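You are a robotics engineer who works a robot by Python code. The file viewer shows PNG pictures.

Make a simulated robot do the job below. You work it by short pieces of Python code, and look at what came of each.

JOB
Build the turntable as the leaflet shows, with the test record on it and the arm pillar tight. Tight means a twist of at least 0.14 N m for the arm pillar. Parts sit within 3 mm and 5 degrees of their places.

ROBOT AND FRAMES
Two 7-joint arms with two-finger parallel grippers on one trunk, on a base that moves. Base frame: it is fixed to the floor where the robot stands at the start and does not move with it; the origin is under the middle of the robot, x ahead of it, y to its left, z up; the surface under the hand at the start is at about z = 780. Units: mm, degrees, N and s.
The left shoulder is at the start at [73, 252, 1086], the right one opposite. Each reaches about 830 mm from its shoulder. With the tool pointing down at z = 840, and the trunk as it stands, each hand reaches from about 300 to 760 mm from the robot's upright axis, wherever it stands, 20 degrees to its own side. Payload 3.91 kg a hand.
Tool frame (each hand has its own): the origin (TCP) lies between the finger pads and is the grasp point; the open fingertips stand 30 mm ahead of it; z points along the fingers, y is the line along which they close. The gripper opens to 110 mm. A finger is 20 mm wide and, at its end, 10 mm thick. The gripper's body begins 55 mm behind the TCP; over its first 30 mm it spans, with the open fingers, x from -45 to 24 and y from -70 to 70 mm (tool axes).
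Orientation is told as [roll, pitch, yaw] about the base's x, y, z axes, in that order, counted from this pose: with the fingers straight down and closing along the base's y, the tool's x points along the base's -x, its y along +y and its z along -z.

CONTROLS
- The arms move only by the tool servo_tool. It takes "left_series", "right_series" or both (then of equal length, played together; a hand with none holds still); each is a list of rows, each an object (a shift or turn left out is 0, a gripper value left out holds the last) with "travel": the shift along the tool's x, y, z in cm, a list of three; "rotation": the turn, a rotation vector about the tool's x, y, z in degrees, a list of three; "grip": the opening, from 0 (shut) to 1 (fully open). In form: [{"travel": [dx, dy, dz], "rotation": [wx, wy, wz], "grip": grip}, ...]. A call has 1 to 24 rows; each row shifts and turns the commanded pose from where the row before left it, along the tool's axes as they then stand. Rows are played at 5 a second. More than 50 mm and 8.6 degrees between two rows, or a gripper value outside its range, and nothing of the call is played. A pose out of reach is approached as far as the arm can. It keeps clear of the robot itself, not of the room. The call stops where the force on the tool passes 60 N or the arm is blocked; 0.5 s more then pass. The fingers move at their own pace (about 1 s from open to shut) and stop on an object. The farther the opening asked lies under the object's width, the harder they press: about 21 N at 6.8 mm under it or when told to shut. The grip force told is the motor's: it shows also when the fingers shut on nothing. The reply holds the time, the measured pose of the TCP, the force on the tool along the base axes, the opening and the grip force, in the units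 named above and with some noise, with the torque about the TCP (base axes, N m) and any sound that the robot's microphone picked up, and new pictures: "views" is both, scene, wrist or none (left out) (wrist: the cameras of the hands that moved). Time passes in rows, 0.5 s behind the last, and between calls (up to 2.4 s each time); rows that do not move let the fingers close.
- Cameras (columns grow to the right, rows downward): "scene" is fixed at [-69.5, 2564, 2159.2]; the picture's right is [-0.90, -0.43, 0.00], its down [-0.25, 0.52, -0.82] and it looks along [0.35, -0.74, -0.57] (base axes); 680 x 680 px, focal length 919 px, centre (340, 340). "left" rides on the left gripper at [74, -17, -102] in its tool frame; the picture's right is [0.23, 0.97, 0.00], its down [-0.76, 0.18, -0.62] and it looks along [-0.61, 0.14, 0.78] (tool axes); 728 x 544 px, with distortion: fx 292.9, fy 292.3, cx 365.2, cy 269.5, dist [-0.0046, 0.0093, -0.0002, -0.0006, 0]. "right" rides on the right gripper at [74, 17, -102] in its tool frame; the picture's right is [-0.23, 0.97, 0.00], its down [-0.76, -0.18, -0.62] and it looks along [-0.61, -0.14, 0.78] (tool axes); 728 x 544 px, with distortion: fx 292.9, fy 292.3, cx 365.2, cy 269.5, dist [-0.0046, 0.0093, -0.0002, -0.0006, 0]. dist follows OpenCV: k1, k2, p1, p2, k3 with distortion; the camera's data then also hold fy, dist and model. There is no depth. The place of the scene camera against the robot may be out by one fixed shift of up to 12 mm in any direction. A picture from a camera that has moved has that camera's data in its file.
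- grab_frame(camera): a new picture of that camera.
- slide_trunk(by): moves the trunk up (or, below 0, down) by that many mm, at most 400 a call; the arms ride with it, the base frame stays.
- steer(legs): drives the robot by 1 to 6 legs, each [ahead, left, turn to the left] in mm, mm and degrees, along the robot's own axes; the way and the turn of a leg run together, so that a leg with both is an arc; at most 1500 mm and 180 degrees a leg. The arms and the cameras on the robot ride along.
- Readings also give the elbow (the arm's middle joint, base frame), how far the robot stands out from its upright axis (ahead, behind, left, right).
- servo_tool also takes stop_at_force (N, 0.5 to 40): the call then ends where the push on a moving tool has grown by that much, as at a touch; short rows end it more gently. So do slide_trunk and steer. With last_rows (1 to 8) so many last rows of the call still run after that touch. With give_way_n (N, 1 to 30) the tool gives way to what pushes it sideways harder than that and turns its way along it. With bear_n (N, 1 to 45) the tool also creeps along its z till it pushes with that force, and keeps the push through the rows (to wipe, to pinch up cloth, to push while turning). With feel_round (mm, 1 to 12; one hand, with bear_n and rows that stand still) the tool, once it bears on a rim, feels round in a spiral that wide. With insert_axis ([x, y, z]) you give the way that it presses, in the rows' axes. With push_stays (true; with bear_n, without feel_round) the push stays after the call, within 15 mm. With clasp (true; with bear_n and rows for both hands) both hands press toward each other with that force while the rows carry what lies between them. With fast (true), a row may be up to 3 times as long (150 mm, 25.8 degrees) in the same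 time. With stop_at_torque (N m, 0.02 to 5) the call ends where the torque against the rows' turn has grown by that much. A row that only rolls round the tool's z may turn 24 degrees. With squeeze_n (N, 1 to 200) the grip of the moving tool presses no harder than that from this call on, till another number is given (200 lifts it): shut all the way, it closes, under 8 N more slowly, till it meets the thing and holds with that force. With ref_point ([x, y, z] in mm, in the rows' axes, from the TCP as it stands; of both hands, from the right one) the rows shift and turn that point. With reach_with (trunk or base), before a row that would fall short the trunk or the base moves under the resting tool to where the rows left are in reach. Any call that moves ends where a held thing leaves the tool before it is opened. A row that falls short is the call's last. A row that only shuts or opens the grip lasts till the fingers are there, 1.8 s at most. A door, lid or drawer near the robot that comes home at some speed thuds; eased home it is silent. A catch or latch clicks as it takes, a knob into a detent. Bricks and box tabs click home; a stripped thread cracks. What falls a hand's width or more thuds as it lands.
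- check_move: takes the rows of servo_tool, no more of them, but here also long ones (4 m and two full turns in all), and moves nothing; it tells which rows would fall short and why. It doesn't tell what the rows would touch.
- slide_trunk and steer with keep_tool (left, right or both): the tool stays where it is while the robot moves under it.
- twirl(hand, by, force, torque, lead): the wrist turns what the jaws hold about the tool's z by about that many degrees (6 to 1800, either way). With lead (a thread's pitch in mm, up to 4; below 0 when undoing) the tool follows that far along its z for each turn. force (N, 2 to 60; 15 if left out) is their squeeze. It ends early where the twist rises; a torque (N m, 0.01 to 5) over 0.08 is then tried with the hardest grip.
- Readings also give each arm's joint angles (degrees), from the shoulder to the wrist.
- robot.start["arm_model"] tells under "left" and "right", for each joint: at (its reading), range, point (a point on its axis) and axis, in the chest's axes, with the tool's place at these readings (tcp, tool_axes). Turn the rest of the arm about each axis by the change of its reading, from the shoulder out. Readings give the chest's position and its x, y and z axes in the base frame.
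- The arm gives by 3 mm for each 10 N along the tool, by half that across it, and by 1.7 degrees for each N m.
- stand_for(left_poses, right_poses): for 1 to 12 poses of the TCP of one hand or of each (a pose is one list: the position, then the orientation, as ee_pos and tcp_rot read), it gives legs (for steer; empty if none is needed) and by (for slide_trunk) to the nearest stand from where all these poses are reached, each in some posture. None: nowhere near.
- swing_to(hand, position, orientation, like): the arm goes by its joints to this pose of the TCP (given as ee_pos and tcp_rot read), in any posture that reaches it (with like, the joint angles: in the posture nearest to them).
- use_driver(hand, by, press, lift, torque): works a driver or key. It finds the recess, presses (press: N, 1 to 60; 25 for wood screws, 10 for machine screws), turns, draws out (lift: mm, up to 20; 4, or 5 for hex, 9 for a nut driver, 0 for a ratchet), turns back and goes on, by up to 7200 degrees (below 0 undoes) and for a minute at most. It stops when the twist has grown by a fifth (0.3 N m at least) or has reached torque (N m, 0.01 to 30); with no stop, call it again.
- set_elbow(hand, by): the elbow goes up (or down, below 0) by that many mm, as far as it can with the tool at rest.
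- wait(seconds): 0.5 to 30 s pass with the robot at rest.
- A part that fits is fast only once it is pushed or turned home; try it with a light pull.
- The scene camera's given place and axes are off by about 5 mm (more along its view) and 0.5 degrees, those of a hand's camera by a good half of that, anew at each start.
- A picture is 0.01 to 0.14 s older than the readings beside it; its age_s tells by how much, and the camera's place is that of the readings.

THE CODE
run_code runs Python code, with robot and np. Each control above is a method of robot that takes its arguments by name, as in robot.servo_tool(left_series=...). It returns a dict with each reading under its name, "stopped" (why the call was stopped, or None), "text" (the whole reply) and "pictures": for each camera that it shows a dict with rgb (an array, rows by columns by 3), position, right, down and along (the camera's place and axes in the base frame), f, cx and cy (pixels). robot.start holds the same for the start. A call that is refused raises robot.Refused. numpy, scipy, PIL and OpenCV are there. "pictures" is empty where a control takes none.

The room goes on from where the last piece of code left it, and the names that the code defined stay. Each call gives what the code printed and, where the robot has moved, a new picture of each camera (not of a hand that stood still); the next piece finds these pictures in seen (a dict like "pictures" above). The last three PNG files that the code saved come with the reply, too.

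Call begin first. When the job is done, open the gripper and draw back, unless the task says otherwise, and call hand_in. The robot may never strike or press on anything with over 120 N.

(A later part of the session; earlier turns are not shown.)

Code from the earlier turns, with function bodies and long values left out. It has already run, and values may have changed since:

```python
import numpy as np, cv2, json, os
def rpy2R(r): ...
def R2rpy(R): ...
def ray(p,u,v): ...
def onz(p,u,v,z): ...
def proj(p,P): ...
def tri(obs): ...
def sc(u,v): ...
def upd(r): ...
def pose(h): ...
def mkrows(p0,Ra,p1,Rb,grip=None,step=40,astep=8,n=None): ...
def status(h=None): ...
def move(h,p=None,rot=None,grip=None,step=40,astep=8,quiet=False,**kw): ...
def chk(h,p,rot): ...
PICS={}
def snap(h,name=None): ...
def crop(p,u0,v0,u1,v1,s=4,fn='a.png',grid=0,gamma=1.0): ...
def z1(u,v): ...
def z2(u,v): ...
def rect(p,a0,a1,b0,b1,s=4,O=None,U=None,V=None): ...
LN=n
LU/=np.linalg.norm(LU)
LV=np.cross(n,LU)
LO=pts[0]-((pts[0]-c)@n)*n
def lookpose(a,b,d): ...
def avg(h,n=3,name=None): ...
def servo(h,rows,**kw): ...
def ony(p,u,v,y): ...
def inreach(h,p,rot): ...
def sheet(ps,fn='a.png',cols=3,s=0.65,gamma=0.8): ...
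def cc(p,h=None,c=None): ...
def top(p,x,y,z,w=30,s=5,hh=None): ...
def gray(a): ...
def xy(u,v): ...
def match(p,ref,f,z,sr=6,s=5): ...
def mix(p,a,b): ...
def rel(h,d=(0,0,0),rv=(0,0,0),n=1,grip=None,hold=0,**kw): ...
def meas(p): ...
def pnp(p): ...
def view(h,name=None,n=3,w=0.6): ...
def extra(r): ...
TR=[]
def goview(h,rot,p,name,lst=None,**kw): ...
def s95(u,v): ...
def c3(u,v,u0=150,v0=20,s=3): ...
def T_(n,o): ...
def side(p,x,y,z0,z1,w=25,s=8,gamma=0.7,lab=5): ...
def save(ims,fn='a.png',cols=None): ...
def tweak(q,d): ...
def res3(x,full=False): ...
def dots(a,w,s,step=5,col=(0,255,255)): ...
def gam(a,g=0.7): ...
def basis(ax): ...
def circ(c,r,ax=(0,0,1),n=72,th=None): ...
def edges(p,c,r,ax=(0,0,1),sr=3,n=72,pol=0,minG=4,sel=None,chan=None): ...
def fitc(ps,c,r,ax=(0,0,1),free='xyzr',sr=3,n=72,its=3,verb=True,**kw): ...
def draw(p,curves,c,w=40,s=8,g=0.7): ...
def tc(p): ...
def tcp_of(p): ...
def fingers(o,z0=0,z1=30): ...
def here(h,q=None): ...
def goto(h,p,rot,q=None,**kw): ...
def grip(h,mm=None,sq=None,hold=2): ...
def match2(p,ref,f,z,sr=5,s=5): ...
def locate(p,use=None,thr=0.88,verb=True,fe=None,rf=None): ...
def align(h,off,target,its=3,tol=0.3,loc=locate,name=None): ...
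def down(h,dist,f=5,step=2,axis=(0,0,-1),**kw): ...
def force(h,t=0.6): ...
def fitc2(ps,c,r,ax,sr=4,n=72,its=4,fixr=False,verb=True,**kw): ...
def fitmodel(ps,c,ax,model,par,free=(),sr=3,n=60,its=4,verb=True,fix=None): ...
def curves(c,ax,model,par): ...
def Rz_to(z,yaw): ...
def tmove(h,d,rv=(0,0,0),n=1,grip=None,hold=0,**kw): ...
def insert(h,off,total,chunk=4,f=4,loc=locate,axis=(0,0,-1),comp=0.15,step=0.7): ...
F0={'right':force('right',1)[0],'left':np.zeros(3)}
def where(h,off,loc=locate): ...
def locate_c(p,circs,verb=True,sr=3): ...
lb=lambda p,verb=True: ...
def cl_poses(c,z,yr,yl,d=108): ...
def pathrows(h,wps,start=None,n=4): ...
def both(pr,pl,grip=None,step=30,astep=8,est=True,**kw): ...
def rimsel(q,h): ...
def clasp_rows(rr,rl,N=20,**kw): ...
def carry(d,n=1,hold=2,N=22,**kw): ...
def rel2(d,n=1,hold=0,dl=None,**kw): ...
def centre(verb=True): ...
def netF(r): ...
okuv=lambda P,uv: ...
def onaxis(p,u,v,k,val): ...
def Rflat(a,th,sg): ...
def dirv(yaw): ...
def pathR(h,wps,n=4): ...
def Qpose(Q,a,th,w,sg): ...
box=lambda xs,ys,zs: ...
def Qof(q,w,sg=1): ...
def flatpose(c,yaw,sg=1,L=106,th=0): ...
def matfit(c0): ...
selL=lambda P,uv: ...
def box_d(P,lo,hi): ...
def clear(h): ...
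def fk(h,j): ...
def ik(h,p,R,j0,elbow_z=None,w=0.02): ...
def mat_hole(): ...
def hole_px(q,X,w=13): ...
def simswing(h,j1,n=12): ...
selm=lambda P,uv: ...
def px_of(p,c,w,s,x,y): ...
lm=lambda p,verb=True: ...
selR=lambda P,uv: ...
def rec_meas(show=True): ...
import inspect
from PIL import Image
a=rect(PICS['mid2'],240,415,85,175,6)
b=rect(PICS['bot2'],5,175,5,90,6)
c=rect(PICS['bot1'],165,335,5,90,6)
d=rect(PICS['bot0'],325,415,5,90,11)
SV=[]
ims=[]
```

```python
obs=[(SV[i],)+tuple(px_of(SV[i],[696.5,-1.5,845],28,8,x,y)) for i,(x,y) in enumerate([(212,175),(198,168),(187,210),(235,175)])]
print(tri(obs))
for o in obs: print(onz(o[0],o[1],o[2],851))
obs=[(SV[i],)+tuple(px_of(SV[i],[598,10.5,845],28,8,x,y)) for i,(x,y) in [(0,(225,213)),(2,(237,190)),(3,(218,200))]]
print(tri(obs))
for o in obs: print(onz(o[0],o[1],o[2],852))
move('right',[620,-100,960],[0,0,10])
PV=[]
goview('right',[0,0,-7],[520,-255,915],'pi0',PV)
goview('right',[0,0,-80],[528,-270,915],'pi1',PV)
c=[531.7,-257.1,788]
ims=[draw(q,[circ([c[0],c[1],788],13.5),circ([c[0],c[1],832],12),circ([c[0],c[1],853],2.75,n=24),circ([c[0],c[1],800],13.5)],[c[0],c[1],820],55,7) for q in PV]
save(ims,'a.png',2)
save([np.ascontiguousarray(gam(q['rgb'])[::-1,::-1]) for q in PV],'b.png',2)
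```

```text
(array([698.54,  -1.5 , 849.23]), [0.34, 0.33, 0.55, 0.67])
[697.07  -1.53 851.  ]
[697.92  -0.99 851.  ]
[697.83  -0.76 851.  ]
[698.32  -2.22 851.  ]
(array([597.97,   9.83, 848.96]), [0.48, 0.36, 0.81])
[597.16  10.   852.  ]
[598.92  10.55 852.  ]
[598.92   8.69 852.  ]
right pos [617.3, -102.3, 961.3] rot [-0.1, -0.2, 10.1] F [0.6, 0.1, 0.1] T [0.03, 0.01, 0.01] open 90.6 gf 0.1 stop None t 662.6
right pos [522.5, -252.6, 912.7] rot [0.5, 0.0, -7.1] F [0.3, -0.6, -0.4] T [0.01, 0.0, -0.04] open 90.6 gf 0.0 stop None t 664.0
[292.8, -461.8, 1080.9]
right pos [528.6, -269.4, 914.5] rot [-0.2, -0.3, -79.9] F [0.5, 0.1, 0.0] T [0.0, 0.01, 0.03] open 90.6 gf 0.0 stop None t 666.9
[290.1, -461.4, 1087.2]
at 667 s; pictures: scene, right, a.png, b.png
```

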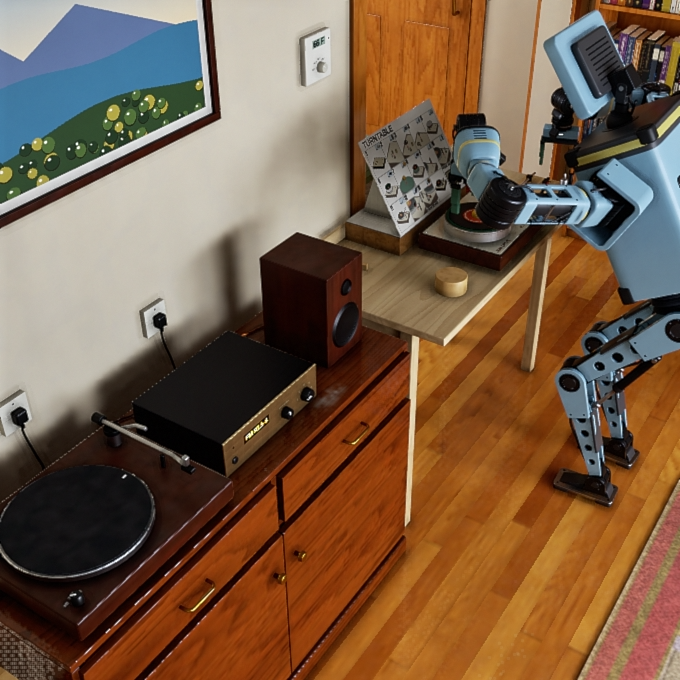

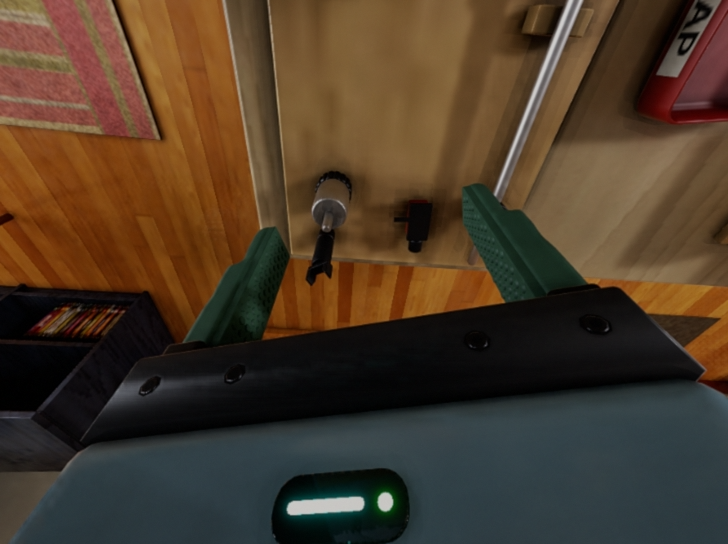

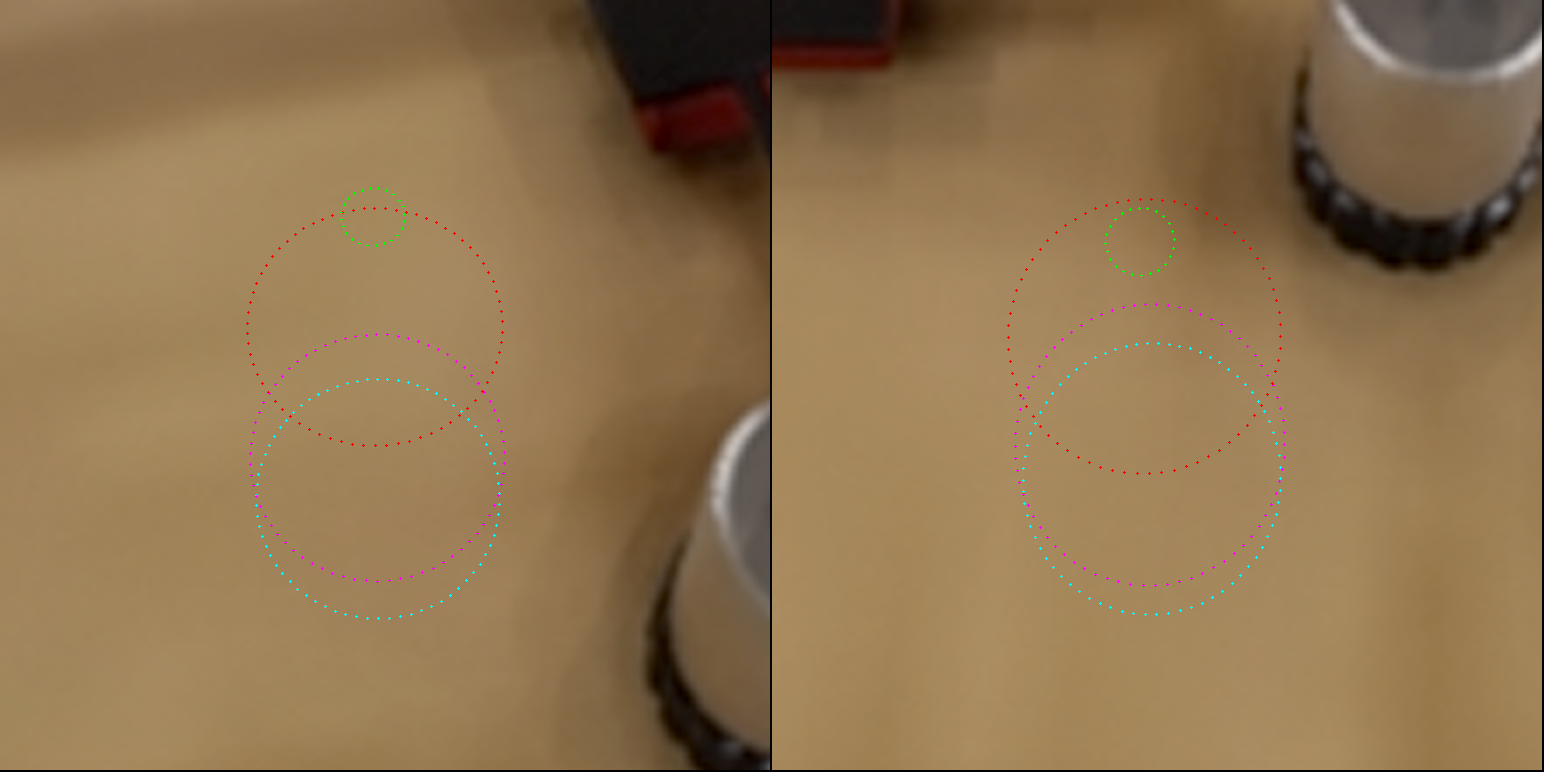

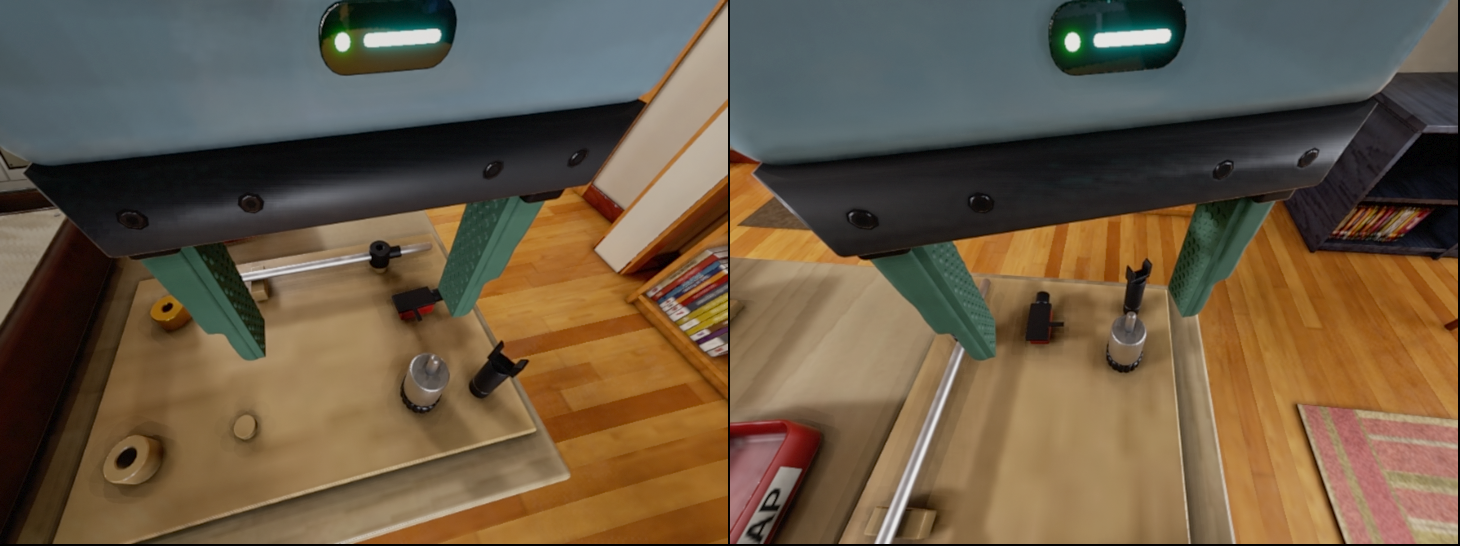

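```python
ims=[top(cc(TR[0]),550,-260,790,w=110,s=3), top(PICS['ad0'],550,-260,790,w=110,s=3), top(PV[0],550,-260,790,w=110,s=3),top(PV[1],550,-260,790,w=110,s=3)]
save([gam(np.array(i)) for i in ims],'a.png',2)
# pillar top triangulation
print(tri([(PV[0],727-433,543-361),(PV[1],727-(1132-730),543-315)]))
```

```text
(array([ 499.62, -289.59,  851.54]), [1.12, 1.12])
at 667 s; pictures: a.png
```

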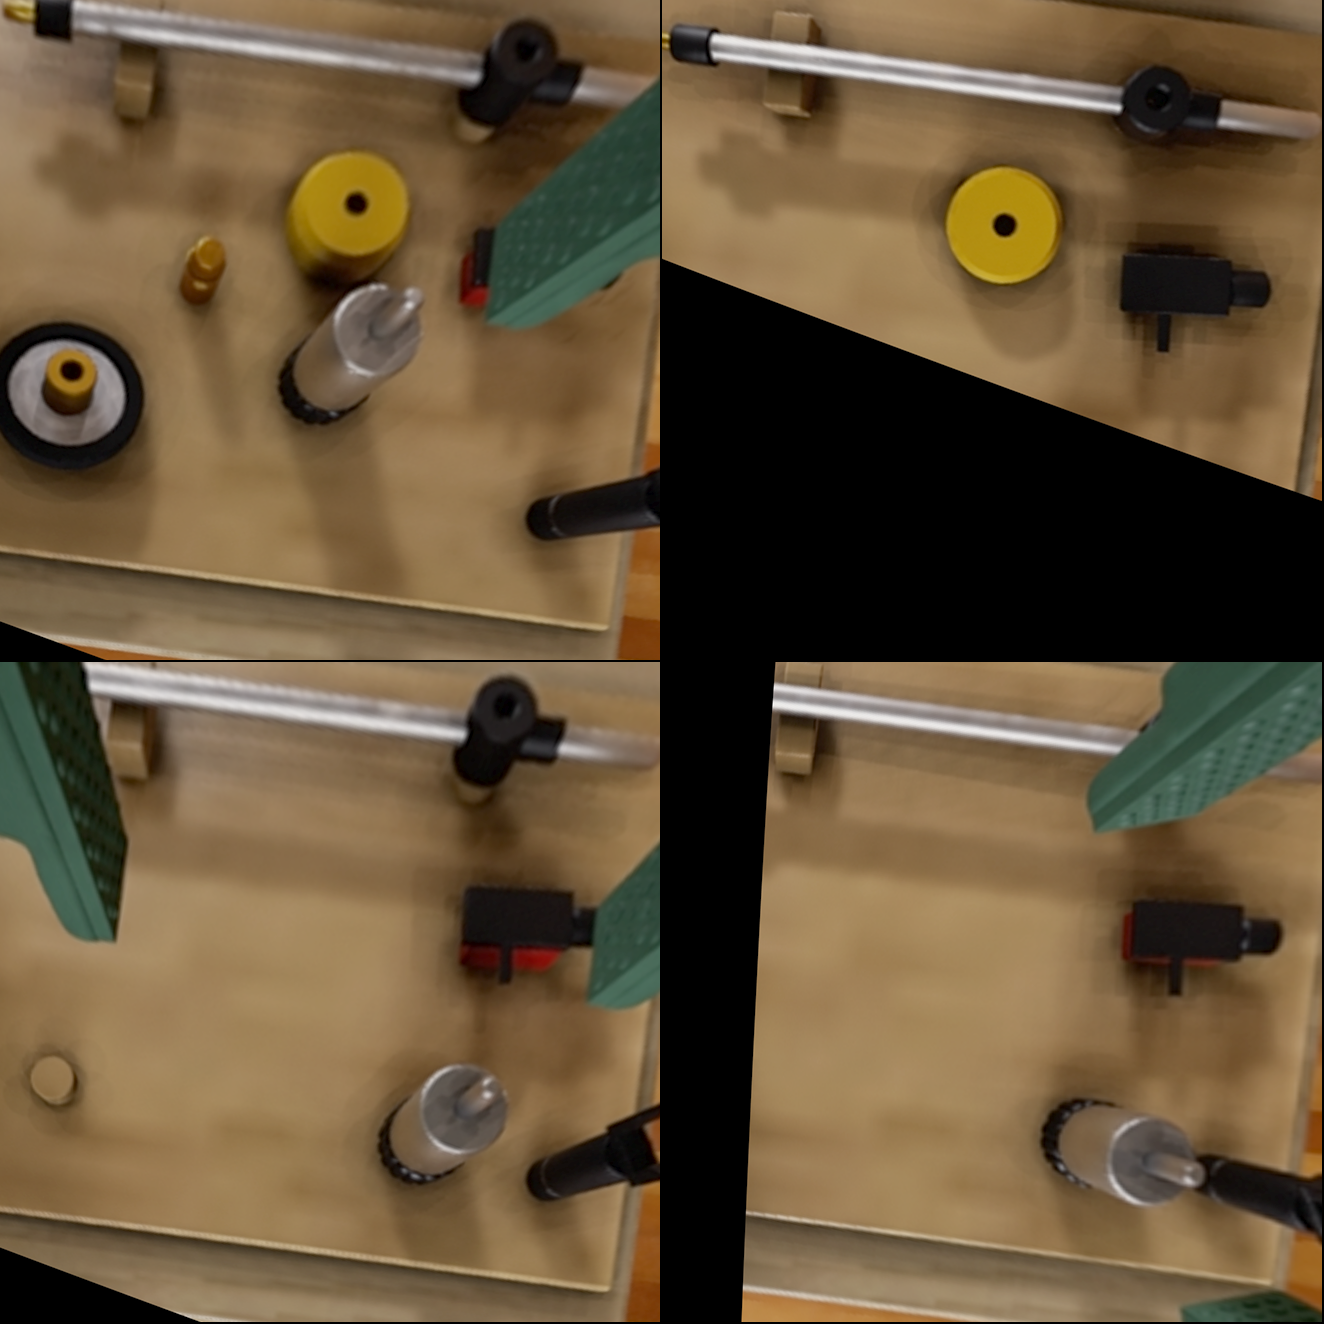

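```python
names=['tu0','pu0','pu1','pu2','pu3','id0','id1','id2','sp0','sp1','ad0','ad1','ad2','ad3','ad4','rec2','rec3','rec4','rec5','rec6']
from PIL import ImageDraw
ims=[]
for n in names:
    try:
        q=PICS[n]
        im=Image.fromarray(np.array(gam(np.array(top(q,530,-270,790,w=90,s=2)))).astype(np.uint8))
        ImageDraw.Draw(im).text((5,5),n+' '+str(np.round(tcp_of(q)[0]).astype(int)),fill=(0,255,255))
        ims.append(np.array(im))
    except Exception as e: print(n,e)
save(ims,'a.png',5)
```

```text
at 667 s; pictures: a.png
```

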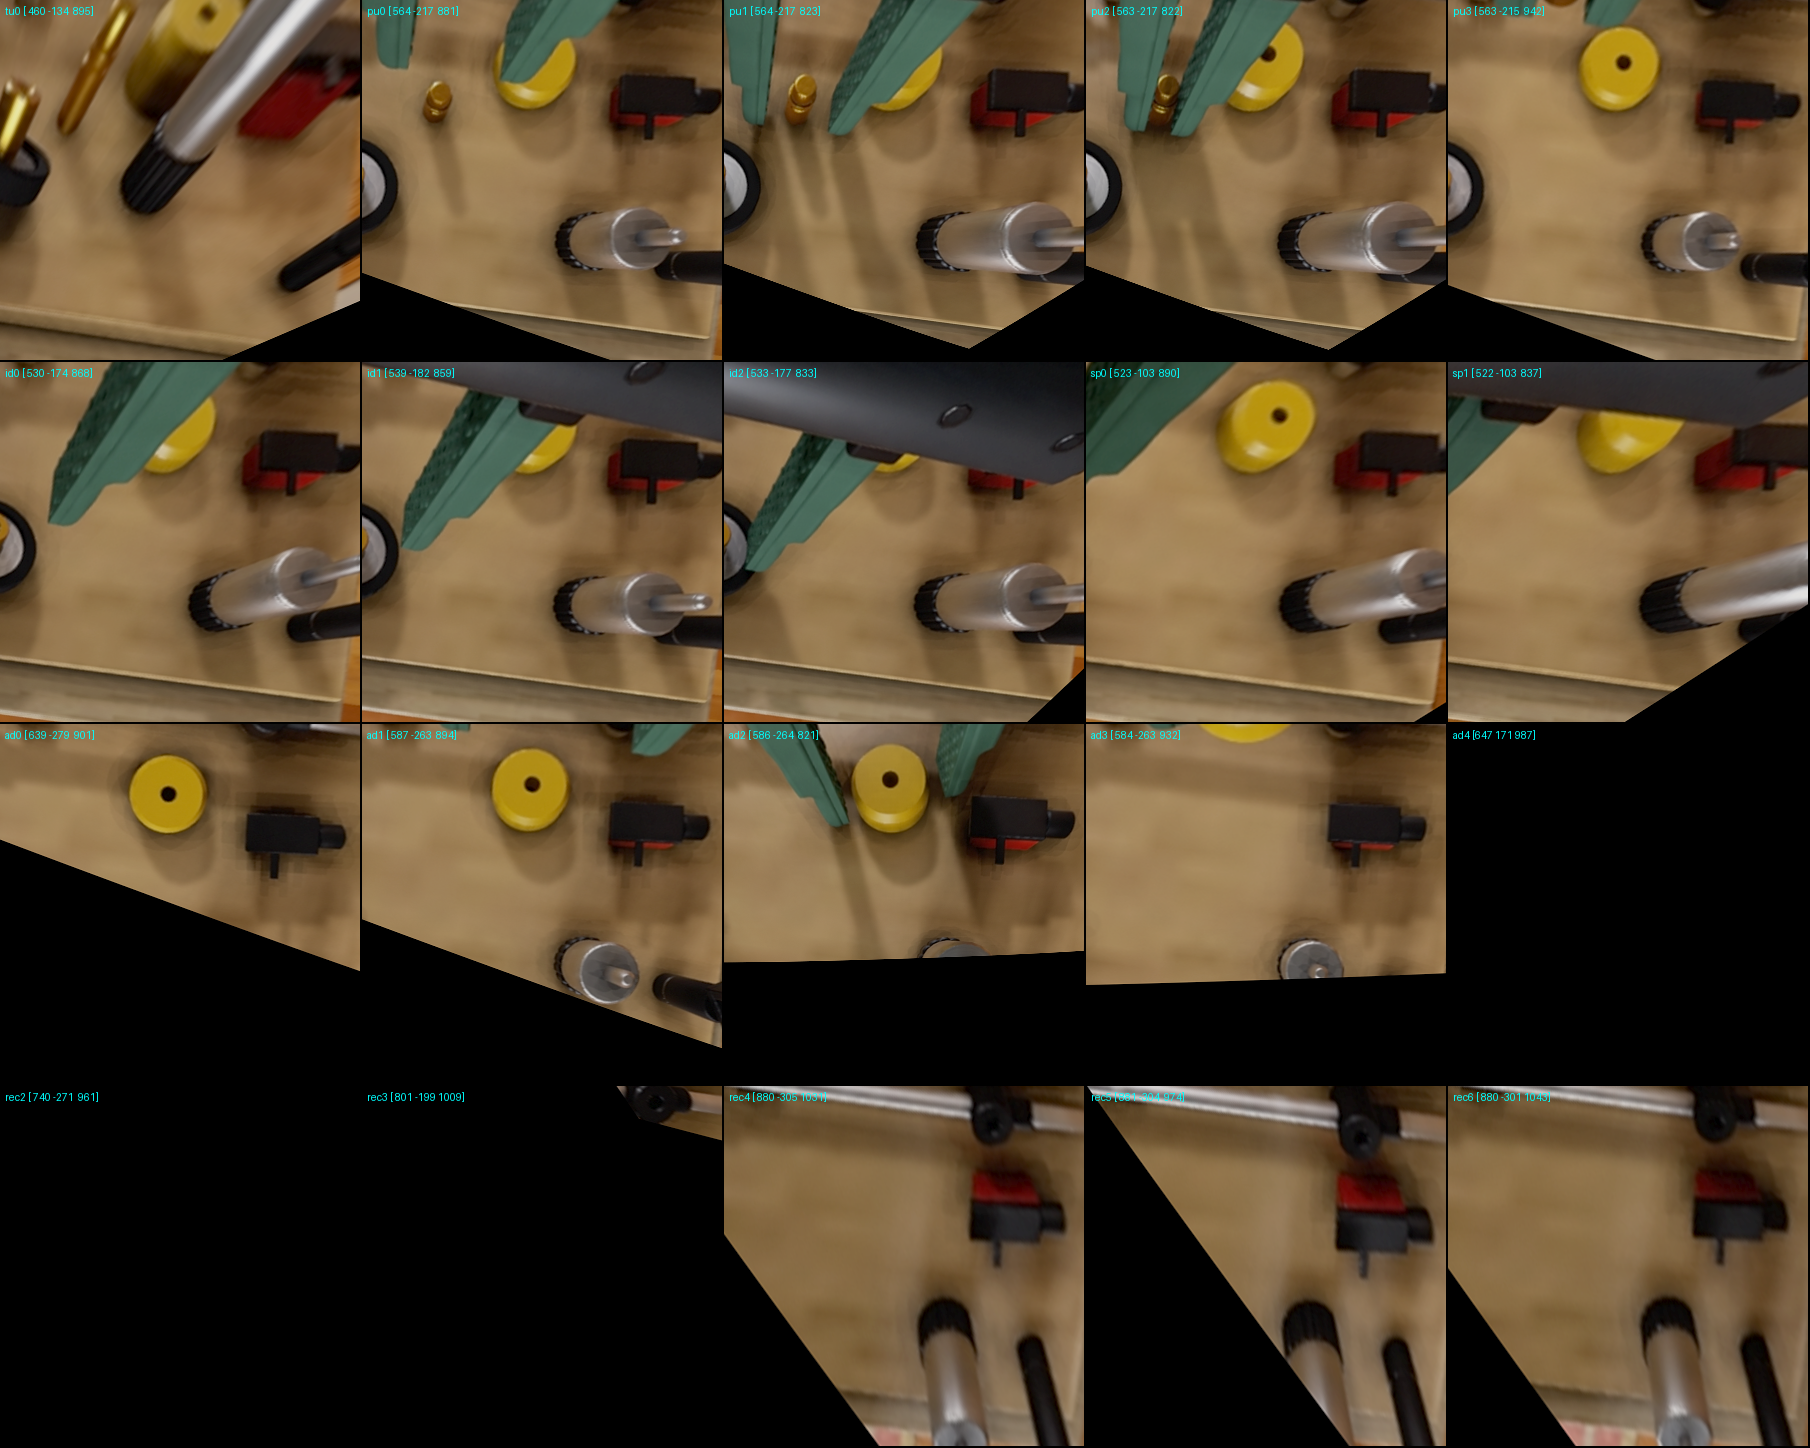

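```python
goview('right',[0,0,-80],[499,-290,905],'pi2',PV)
c=[499.6,-289.6]
res=fitc(PV,[c[0],c[1],832],12,free='xyzr',sr=3)
print(res)
c=res[0][:3] if isinstance(res,tuple) else res[:3]
ims=[draw(q,[circ([c[0],c[1],788],13.5),circ([c[0],c[1],c[2]],12),circ([c[0],c[1],853],2.75,n=24),circ([c[0],c[1],800],13.5)],[c[0],c[1],820],45,7) for q in PV]
save(ims,'a.png',3)
```

```text
right pos [496.5, -291.0, 906.3] rot [0.1, 0.3, -80.1] F [-0.1, -0.1, -0.1] T [0.0, 0.02, 0.0] open 90.6 gf 0.0 stop None t 668.1
[245.8, -468.5, 1082.5]
circle [ 499.96 -291.65  831.02   11.36] n 202 med 0.43
[ 499.96 -291.65  831.02   11.36]
at 669 s; pictures: scene, right, a.png
```

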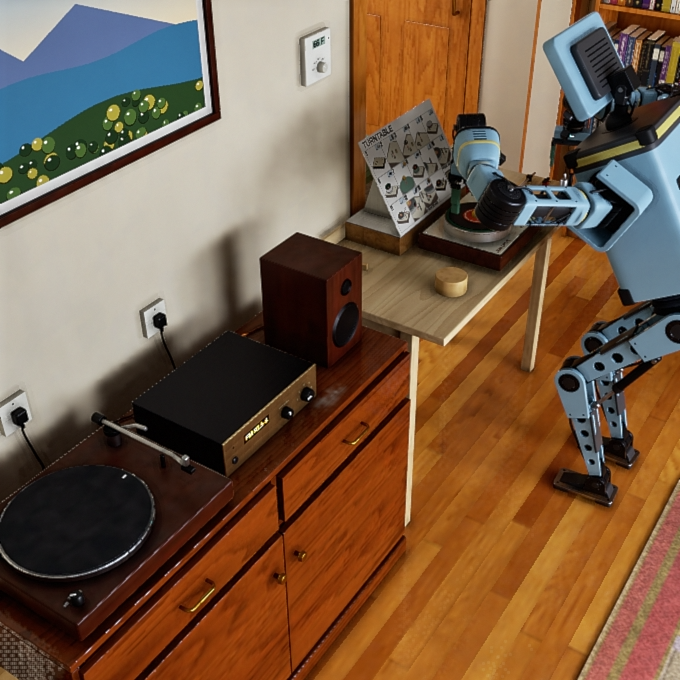

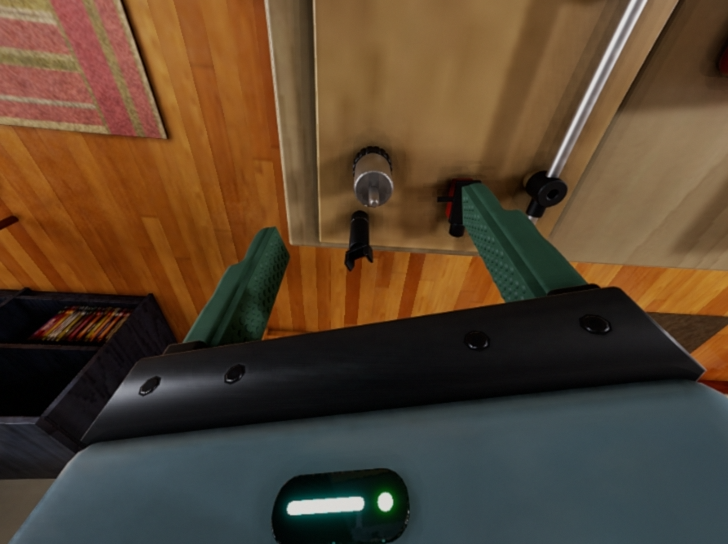

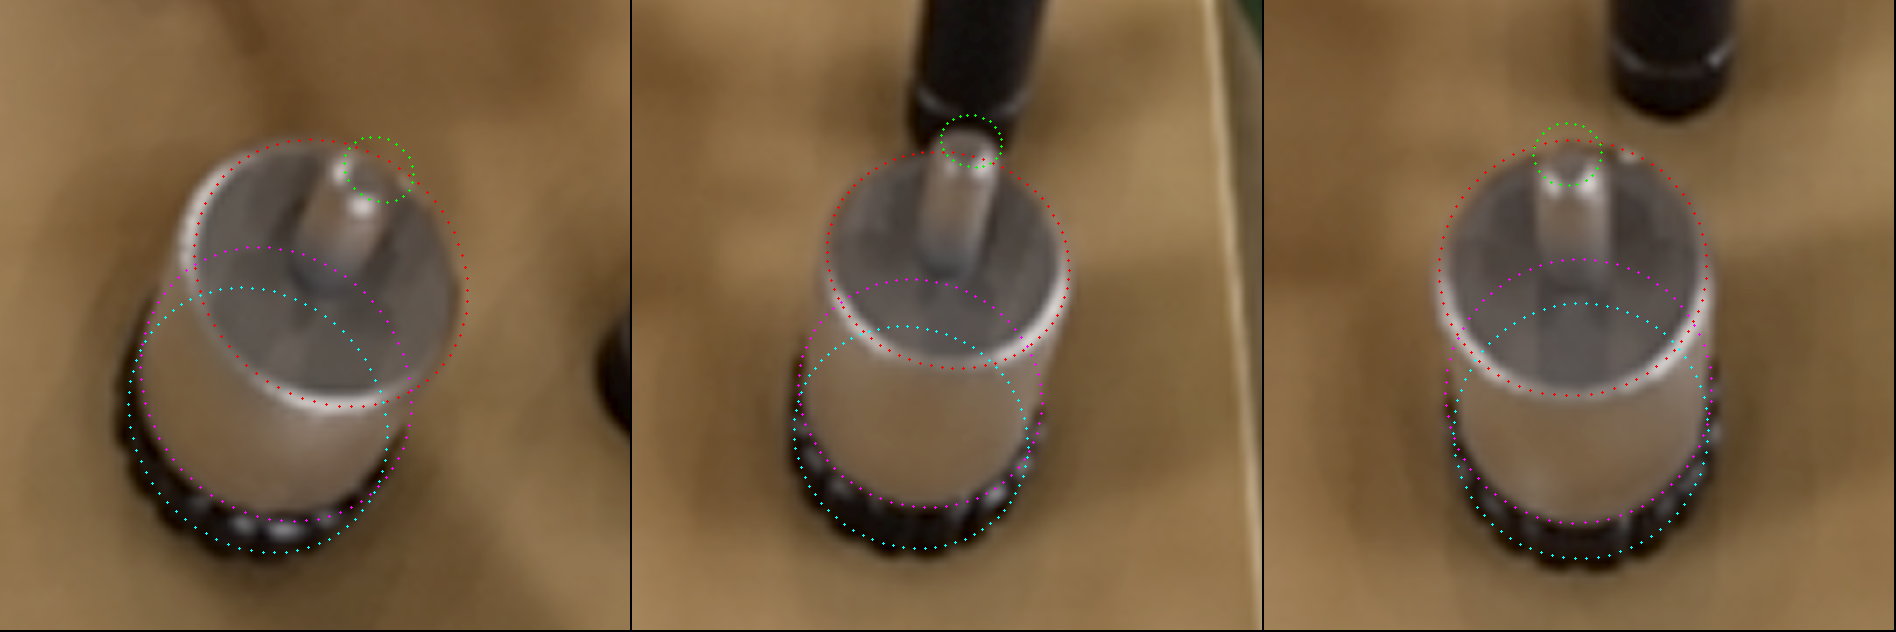

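```python
PIL0=np.array([499.8,-291.4])
grip('right',40)
r=move('right',[PIL0[0],PIL0[1],885],[0,0,-80])
r=move('right',[PIL0[0],PIL0[1],833],[0,0,-80],step=8,stop_at_force=5)
q=view('right','pi3'); t=tc(q)
P,R=tcp_of(q); print(P,R2rpy(R))
zt=P[2]-831
res=fitc([t],[0,0,zt],11.4,free='xy',sr=4); print(res)
c=res[:3]
save([draw(t,[circ(c,11.4),circ([c[0],c[1],zt+43],14),circ([0,0,zt],11.4)],[0,0,15],70,6)],'a.png')
```

```text
right pos [496.6, -291.2, 906.6] rot [0.1, 0.4, -80.3] F [0.4, 0.6, -0.5] T [-0.01, -0.02, -0.02] open 40.5 gf 0.1 stop None t 669.8
right pos [501.4, -291.2, 883.3] rot [-0.4, -0.1, -79.7] F [0.5, 0.1, -0.4] T [-0.01, 0.01, -0.05] open 40.5 gf 0.2 stop None t 670.4
right pos [499.0, -291.2, 834.2] rot [0.1, 0.0, -80.3] F [-0.1, -0.2, 0.9] T [0.01, 0.01, -0.03] open 40.5 gf 0.1 stop None t 672.8
[ 499.61 -291.72  833.9 ] [  0.17   0.02 -80.27]
circle [-0.61  0.61  2.9  11.4 ] n 51 med 0.48
[-0.61  0.61  2.9  11.4 ]
at 673 s; pictures: scene, right, a.png
```

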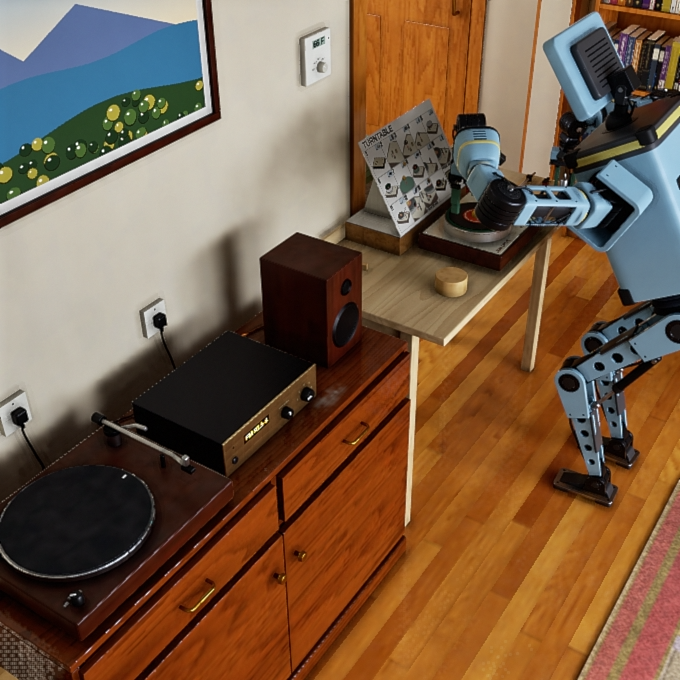

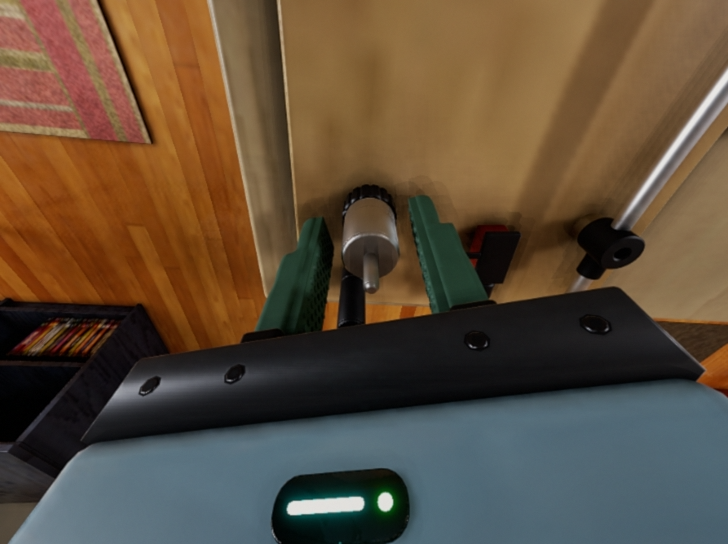

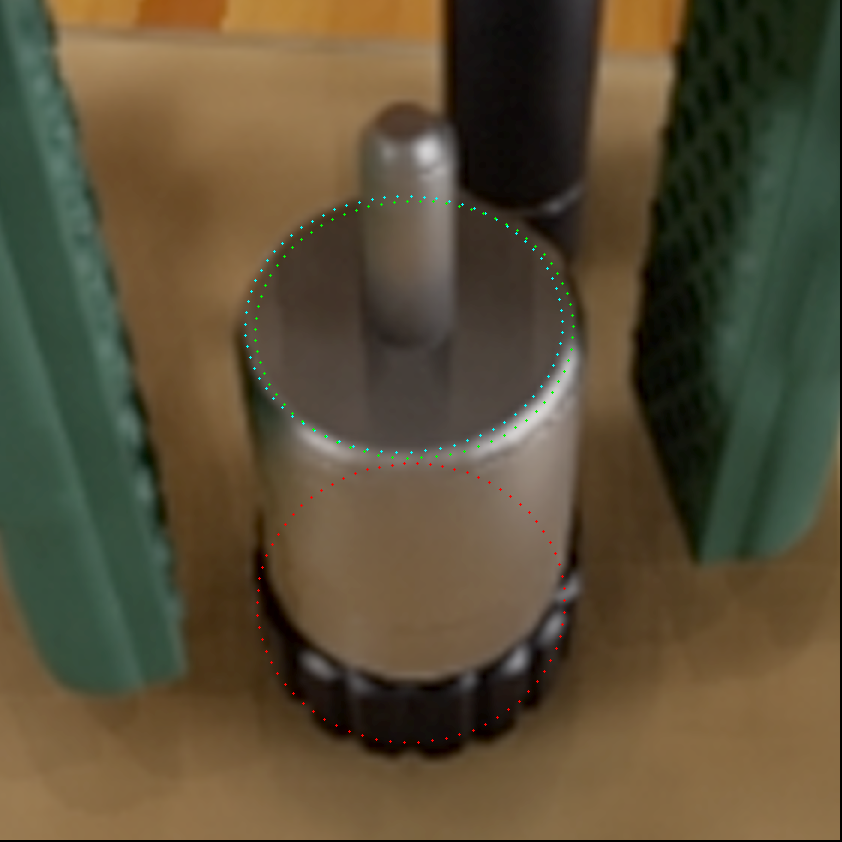

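```python
grip('right',0,15)
print(force('right',0.6))
r=rel('right',(0,0,12),n=3); r=rel('right',(0,0,100),n=5)
q=view('right','pi4'); t=tc(q)
print(force('right',1))
res=fitc([t],[0,0,zt],11.4,free='xy',sr=4)
c=res[:3]
save([draw(t,[circ([0,0,zt],12),circ([0,0,zt+43],14),circ([0,0,zt+31],12),circ([0,0,zt-19],3,n=24)],[0,0,15],70,6)],'a.png')
```

```text
right pos [499.0, -291.2, 834.2] rot [0.2, 0.0, -80.3] F [-0.7, -1.4, -0.8] T [-0.02, 0.0, 0.01] open 24.1 gf 12.2 stop None t 674.7
(array([-0.01,  0.02, -0.22]), array([-0.01,  0.05,  0.  ]))
(array([ 0.  , -0.09, -0.85]), array([0.  , 0.03, 0.  ]))
circle [-0.61  0.14  2.9  11.4 ] n 55 med 0.61
at 679 s; pictures: scene, right, a.png
```

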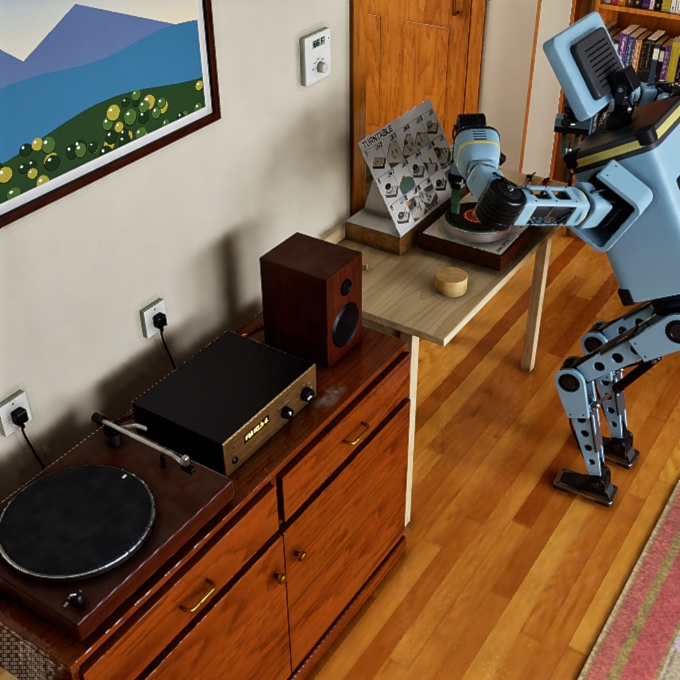

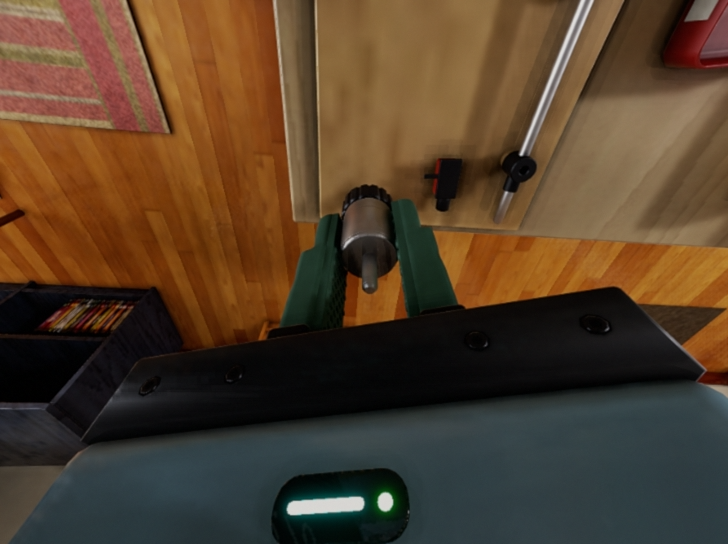

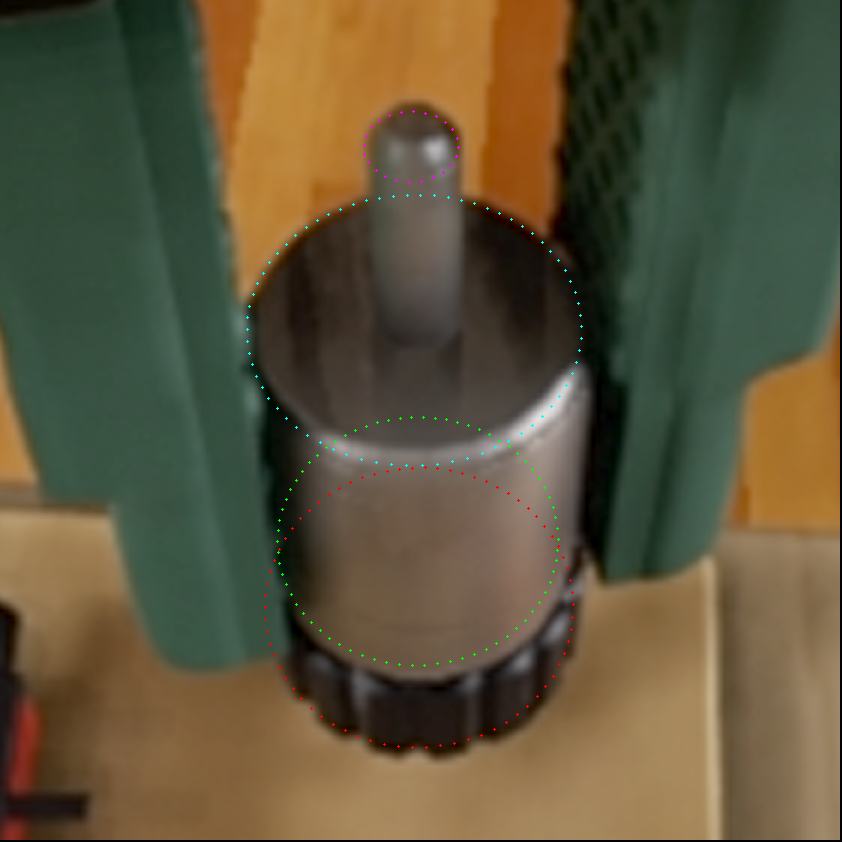

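```python
STUD=np.array([698.3,-1.5]); PEG=np.array([598.0,9.9]); PZ=45.9
r=move('right',[560,-170,975],[0,0,-80])
r=move('right',[STUD[0],STUD[1],965],[0,0,-80])
r=move('right',[STUD[0],STUD[1],935],[0,0,-80],step=10)
qa=view('right','pi5')
r=move('right',[STUD[0],STUD[1],935],[0,0,10])
qb=view('right','pi6')
ims=[]
for q in (qa,qb):
    P,R=tcp_of(q); print(np.round(P,2),np.round(R2rpy(R),2))
    below=P+R[:,2]*((P[2]-849.3))
    ims.append(draw(q,[circ([below[0],below[1],849.3],3.7,n=24),circ([below[0],below[1],839.9],4,n=24),circ(P+R[:,2]*PZ,14)],[below[0],below[1],849.3],30,12))
save(ims,'a.png',2)
```

```text
right pos [559.4, -170.2, 971.7] rot [0.2, -0.2, -79.8] F [0.0, -1.6, -0.4] T [0.01, 0.01, 0.0] open 24.1 gf 12.1 stop None t 680.5
right pos [699.1, 0.7, 965.2] rot [0.2, -0.2, -79.8] F [0.3, -0.1, -0.6] T [-0.01, -0.03, 0.0] open 24.1 gf 12.1 stop None t 682.2
right pos [697.0, -1.9, 936.2] rot [-0.3, 0.2, -80.3] F [0.0, -0.4, -0.1] T [0.0, 0.01, 0.02] open 24.1 gf 12.6 stop None t 683.4
right pos [697.0, -2.1, 935.9] rot [0.0, 0.2, 10.1] F [-0.1, -0.4, -0.2] T [0.01, 0.0, -0.01] open 24.1 gf 12.2 stop None t 686.7
[697.29  -2.84 936.07] [ -0.29   0.23 -80.32]
[697.98  -2.71 936.55] [-0.02  0.09  9.89]
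at 687 s; pictures: scene, right, a.png
```

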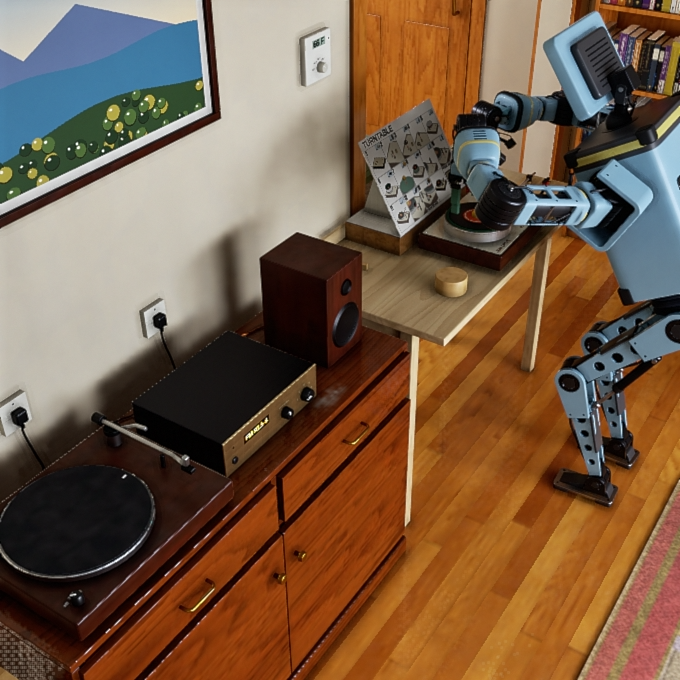

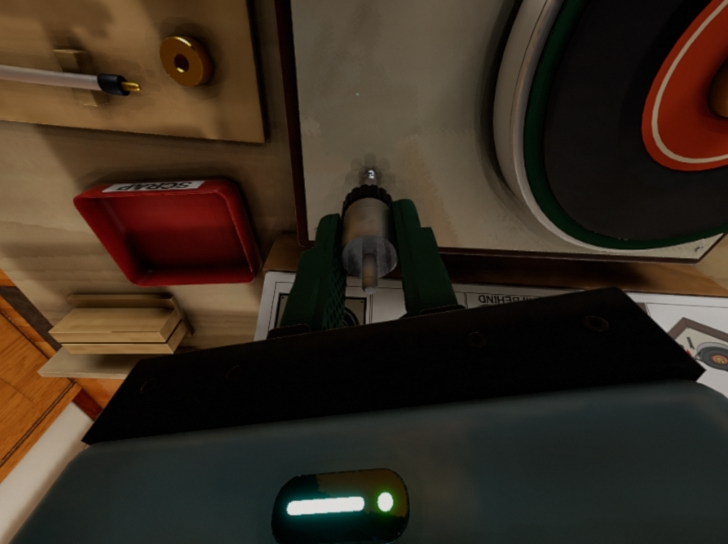

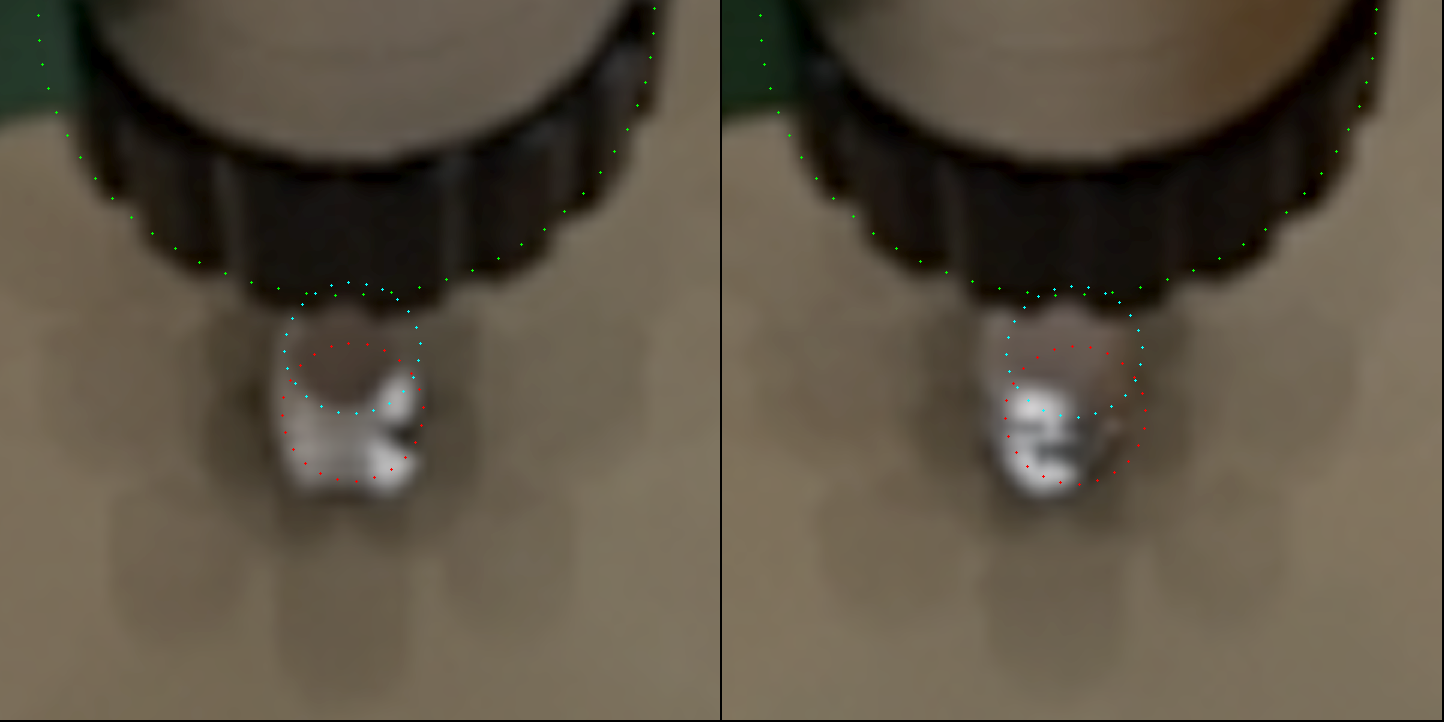

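```python
r=rel('right',(0.2,1.1,-2),n=1,hold=2)
qb=view('right','pi7')
P,R=tcp_of(qb); print(np.round(P,2),np.round(R2rpy(R),2))
below=P+R[:,2]*((P[2]-849.3))
im0=draw(qb,[circ([below[0],below[1],849.3],3.7,n=24),circ([below[0],below[1],839.9],4,n=24),circ(P+R[:,2]*PZ,14)],[below[0],below[1],849.3],30,12)
F0['right']=force('right',1)[0]
r=rel('right',(0,0,-(P[2]-901)),n=6,hold=2,stop_at_force=5)
status('right')
r=down('right',16,f=4,step=0.8); extra(r)
print(force('right',0.8))
q=view('right','pi8'); P,R=tcp_of(q); print(np.round(P,2),np.round(R2rpy(R),2),'bottom',P[2]-PZ)
save([im0,draw(q,[circ(P+R[:,2]*PZ,14),circ([P[0],P[1],839.9],14)],P+R[:,2]*30,60,6)],'a.png',2)
```

```text
[699.13  -2.13 933.57] [0.03 0.1  9.85]
right pos [696.9, -0.2, 901.2] rot [0.0, 0.1, 9.8] F [0.2, 0.8, -1.4] T [-0.03, 0.0, -0.02] open 24.1 gf 12.4 stop None t 691.5
  >> stopped in row 15 (right hand): the force on the tool changed by as much as was asked; the commanded pose now lies on the row's line, as far along as the tool got
right pos [698.1, -1.2, 890.3] rot [0.0, -0.2, 9.8] F [2.0, 1.4, -0.1] T [0.0, -0.04, 0.01] open 24.1 gf 12.2 stop stopped in row 15 (right hand): the force on the tool changed by as much as was asked; the commanded pose now lies on the row's line, as far along as the tool got t 695.1
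  >> stopped in row 15 (right hand): the force on the tool changed by as much as was asked; the commanded pose now lies on the row's line, as far along as the tool got
(array([2.5 , 1.76, 0.06]), array([ 0.04, -0.06,  0.03]))
[698.56  -1.18 890.16] [ 0.08 -0.13  9.88] bottom 844.2588698498918
at 697 s; pictures: scene, right, a.png
```

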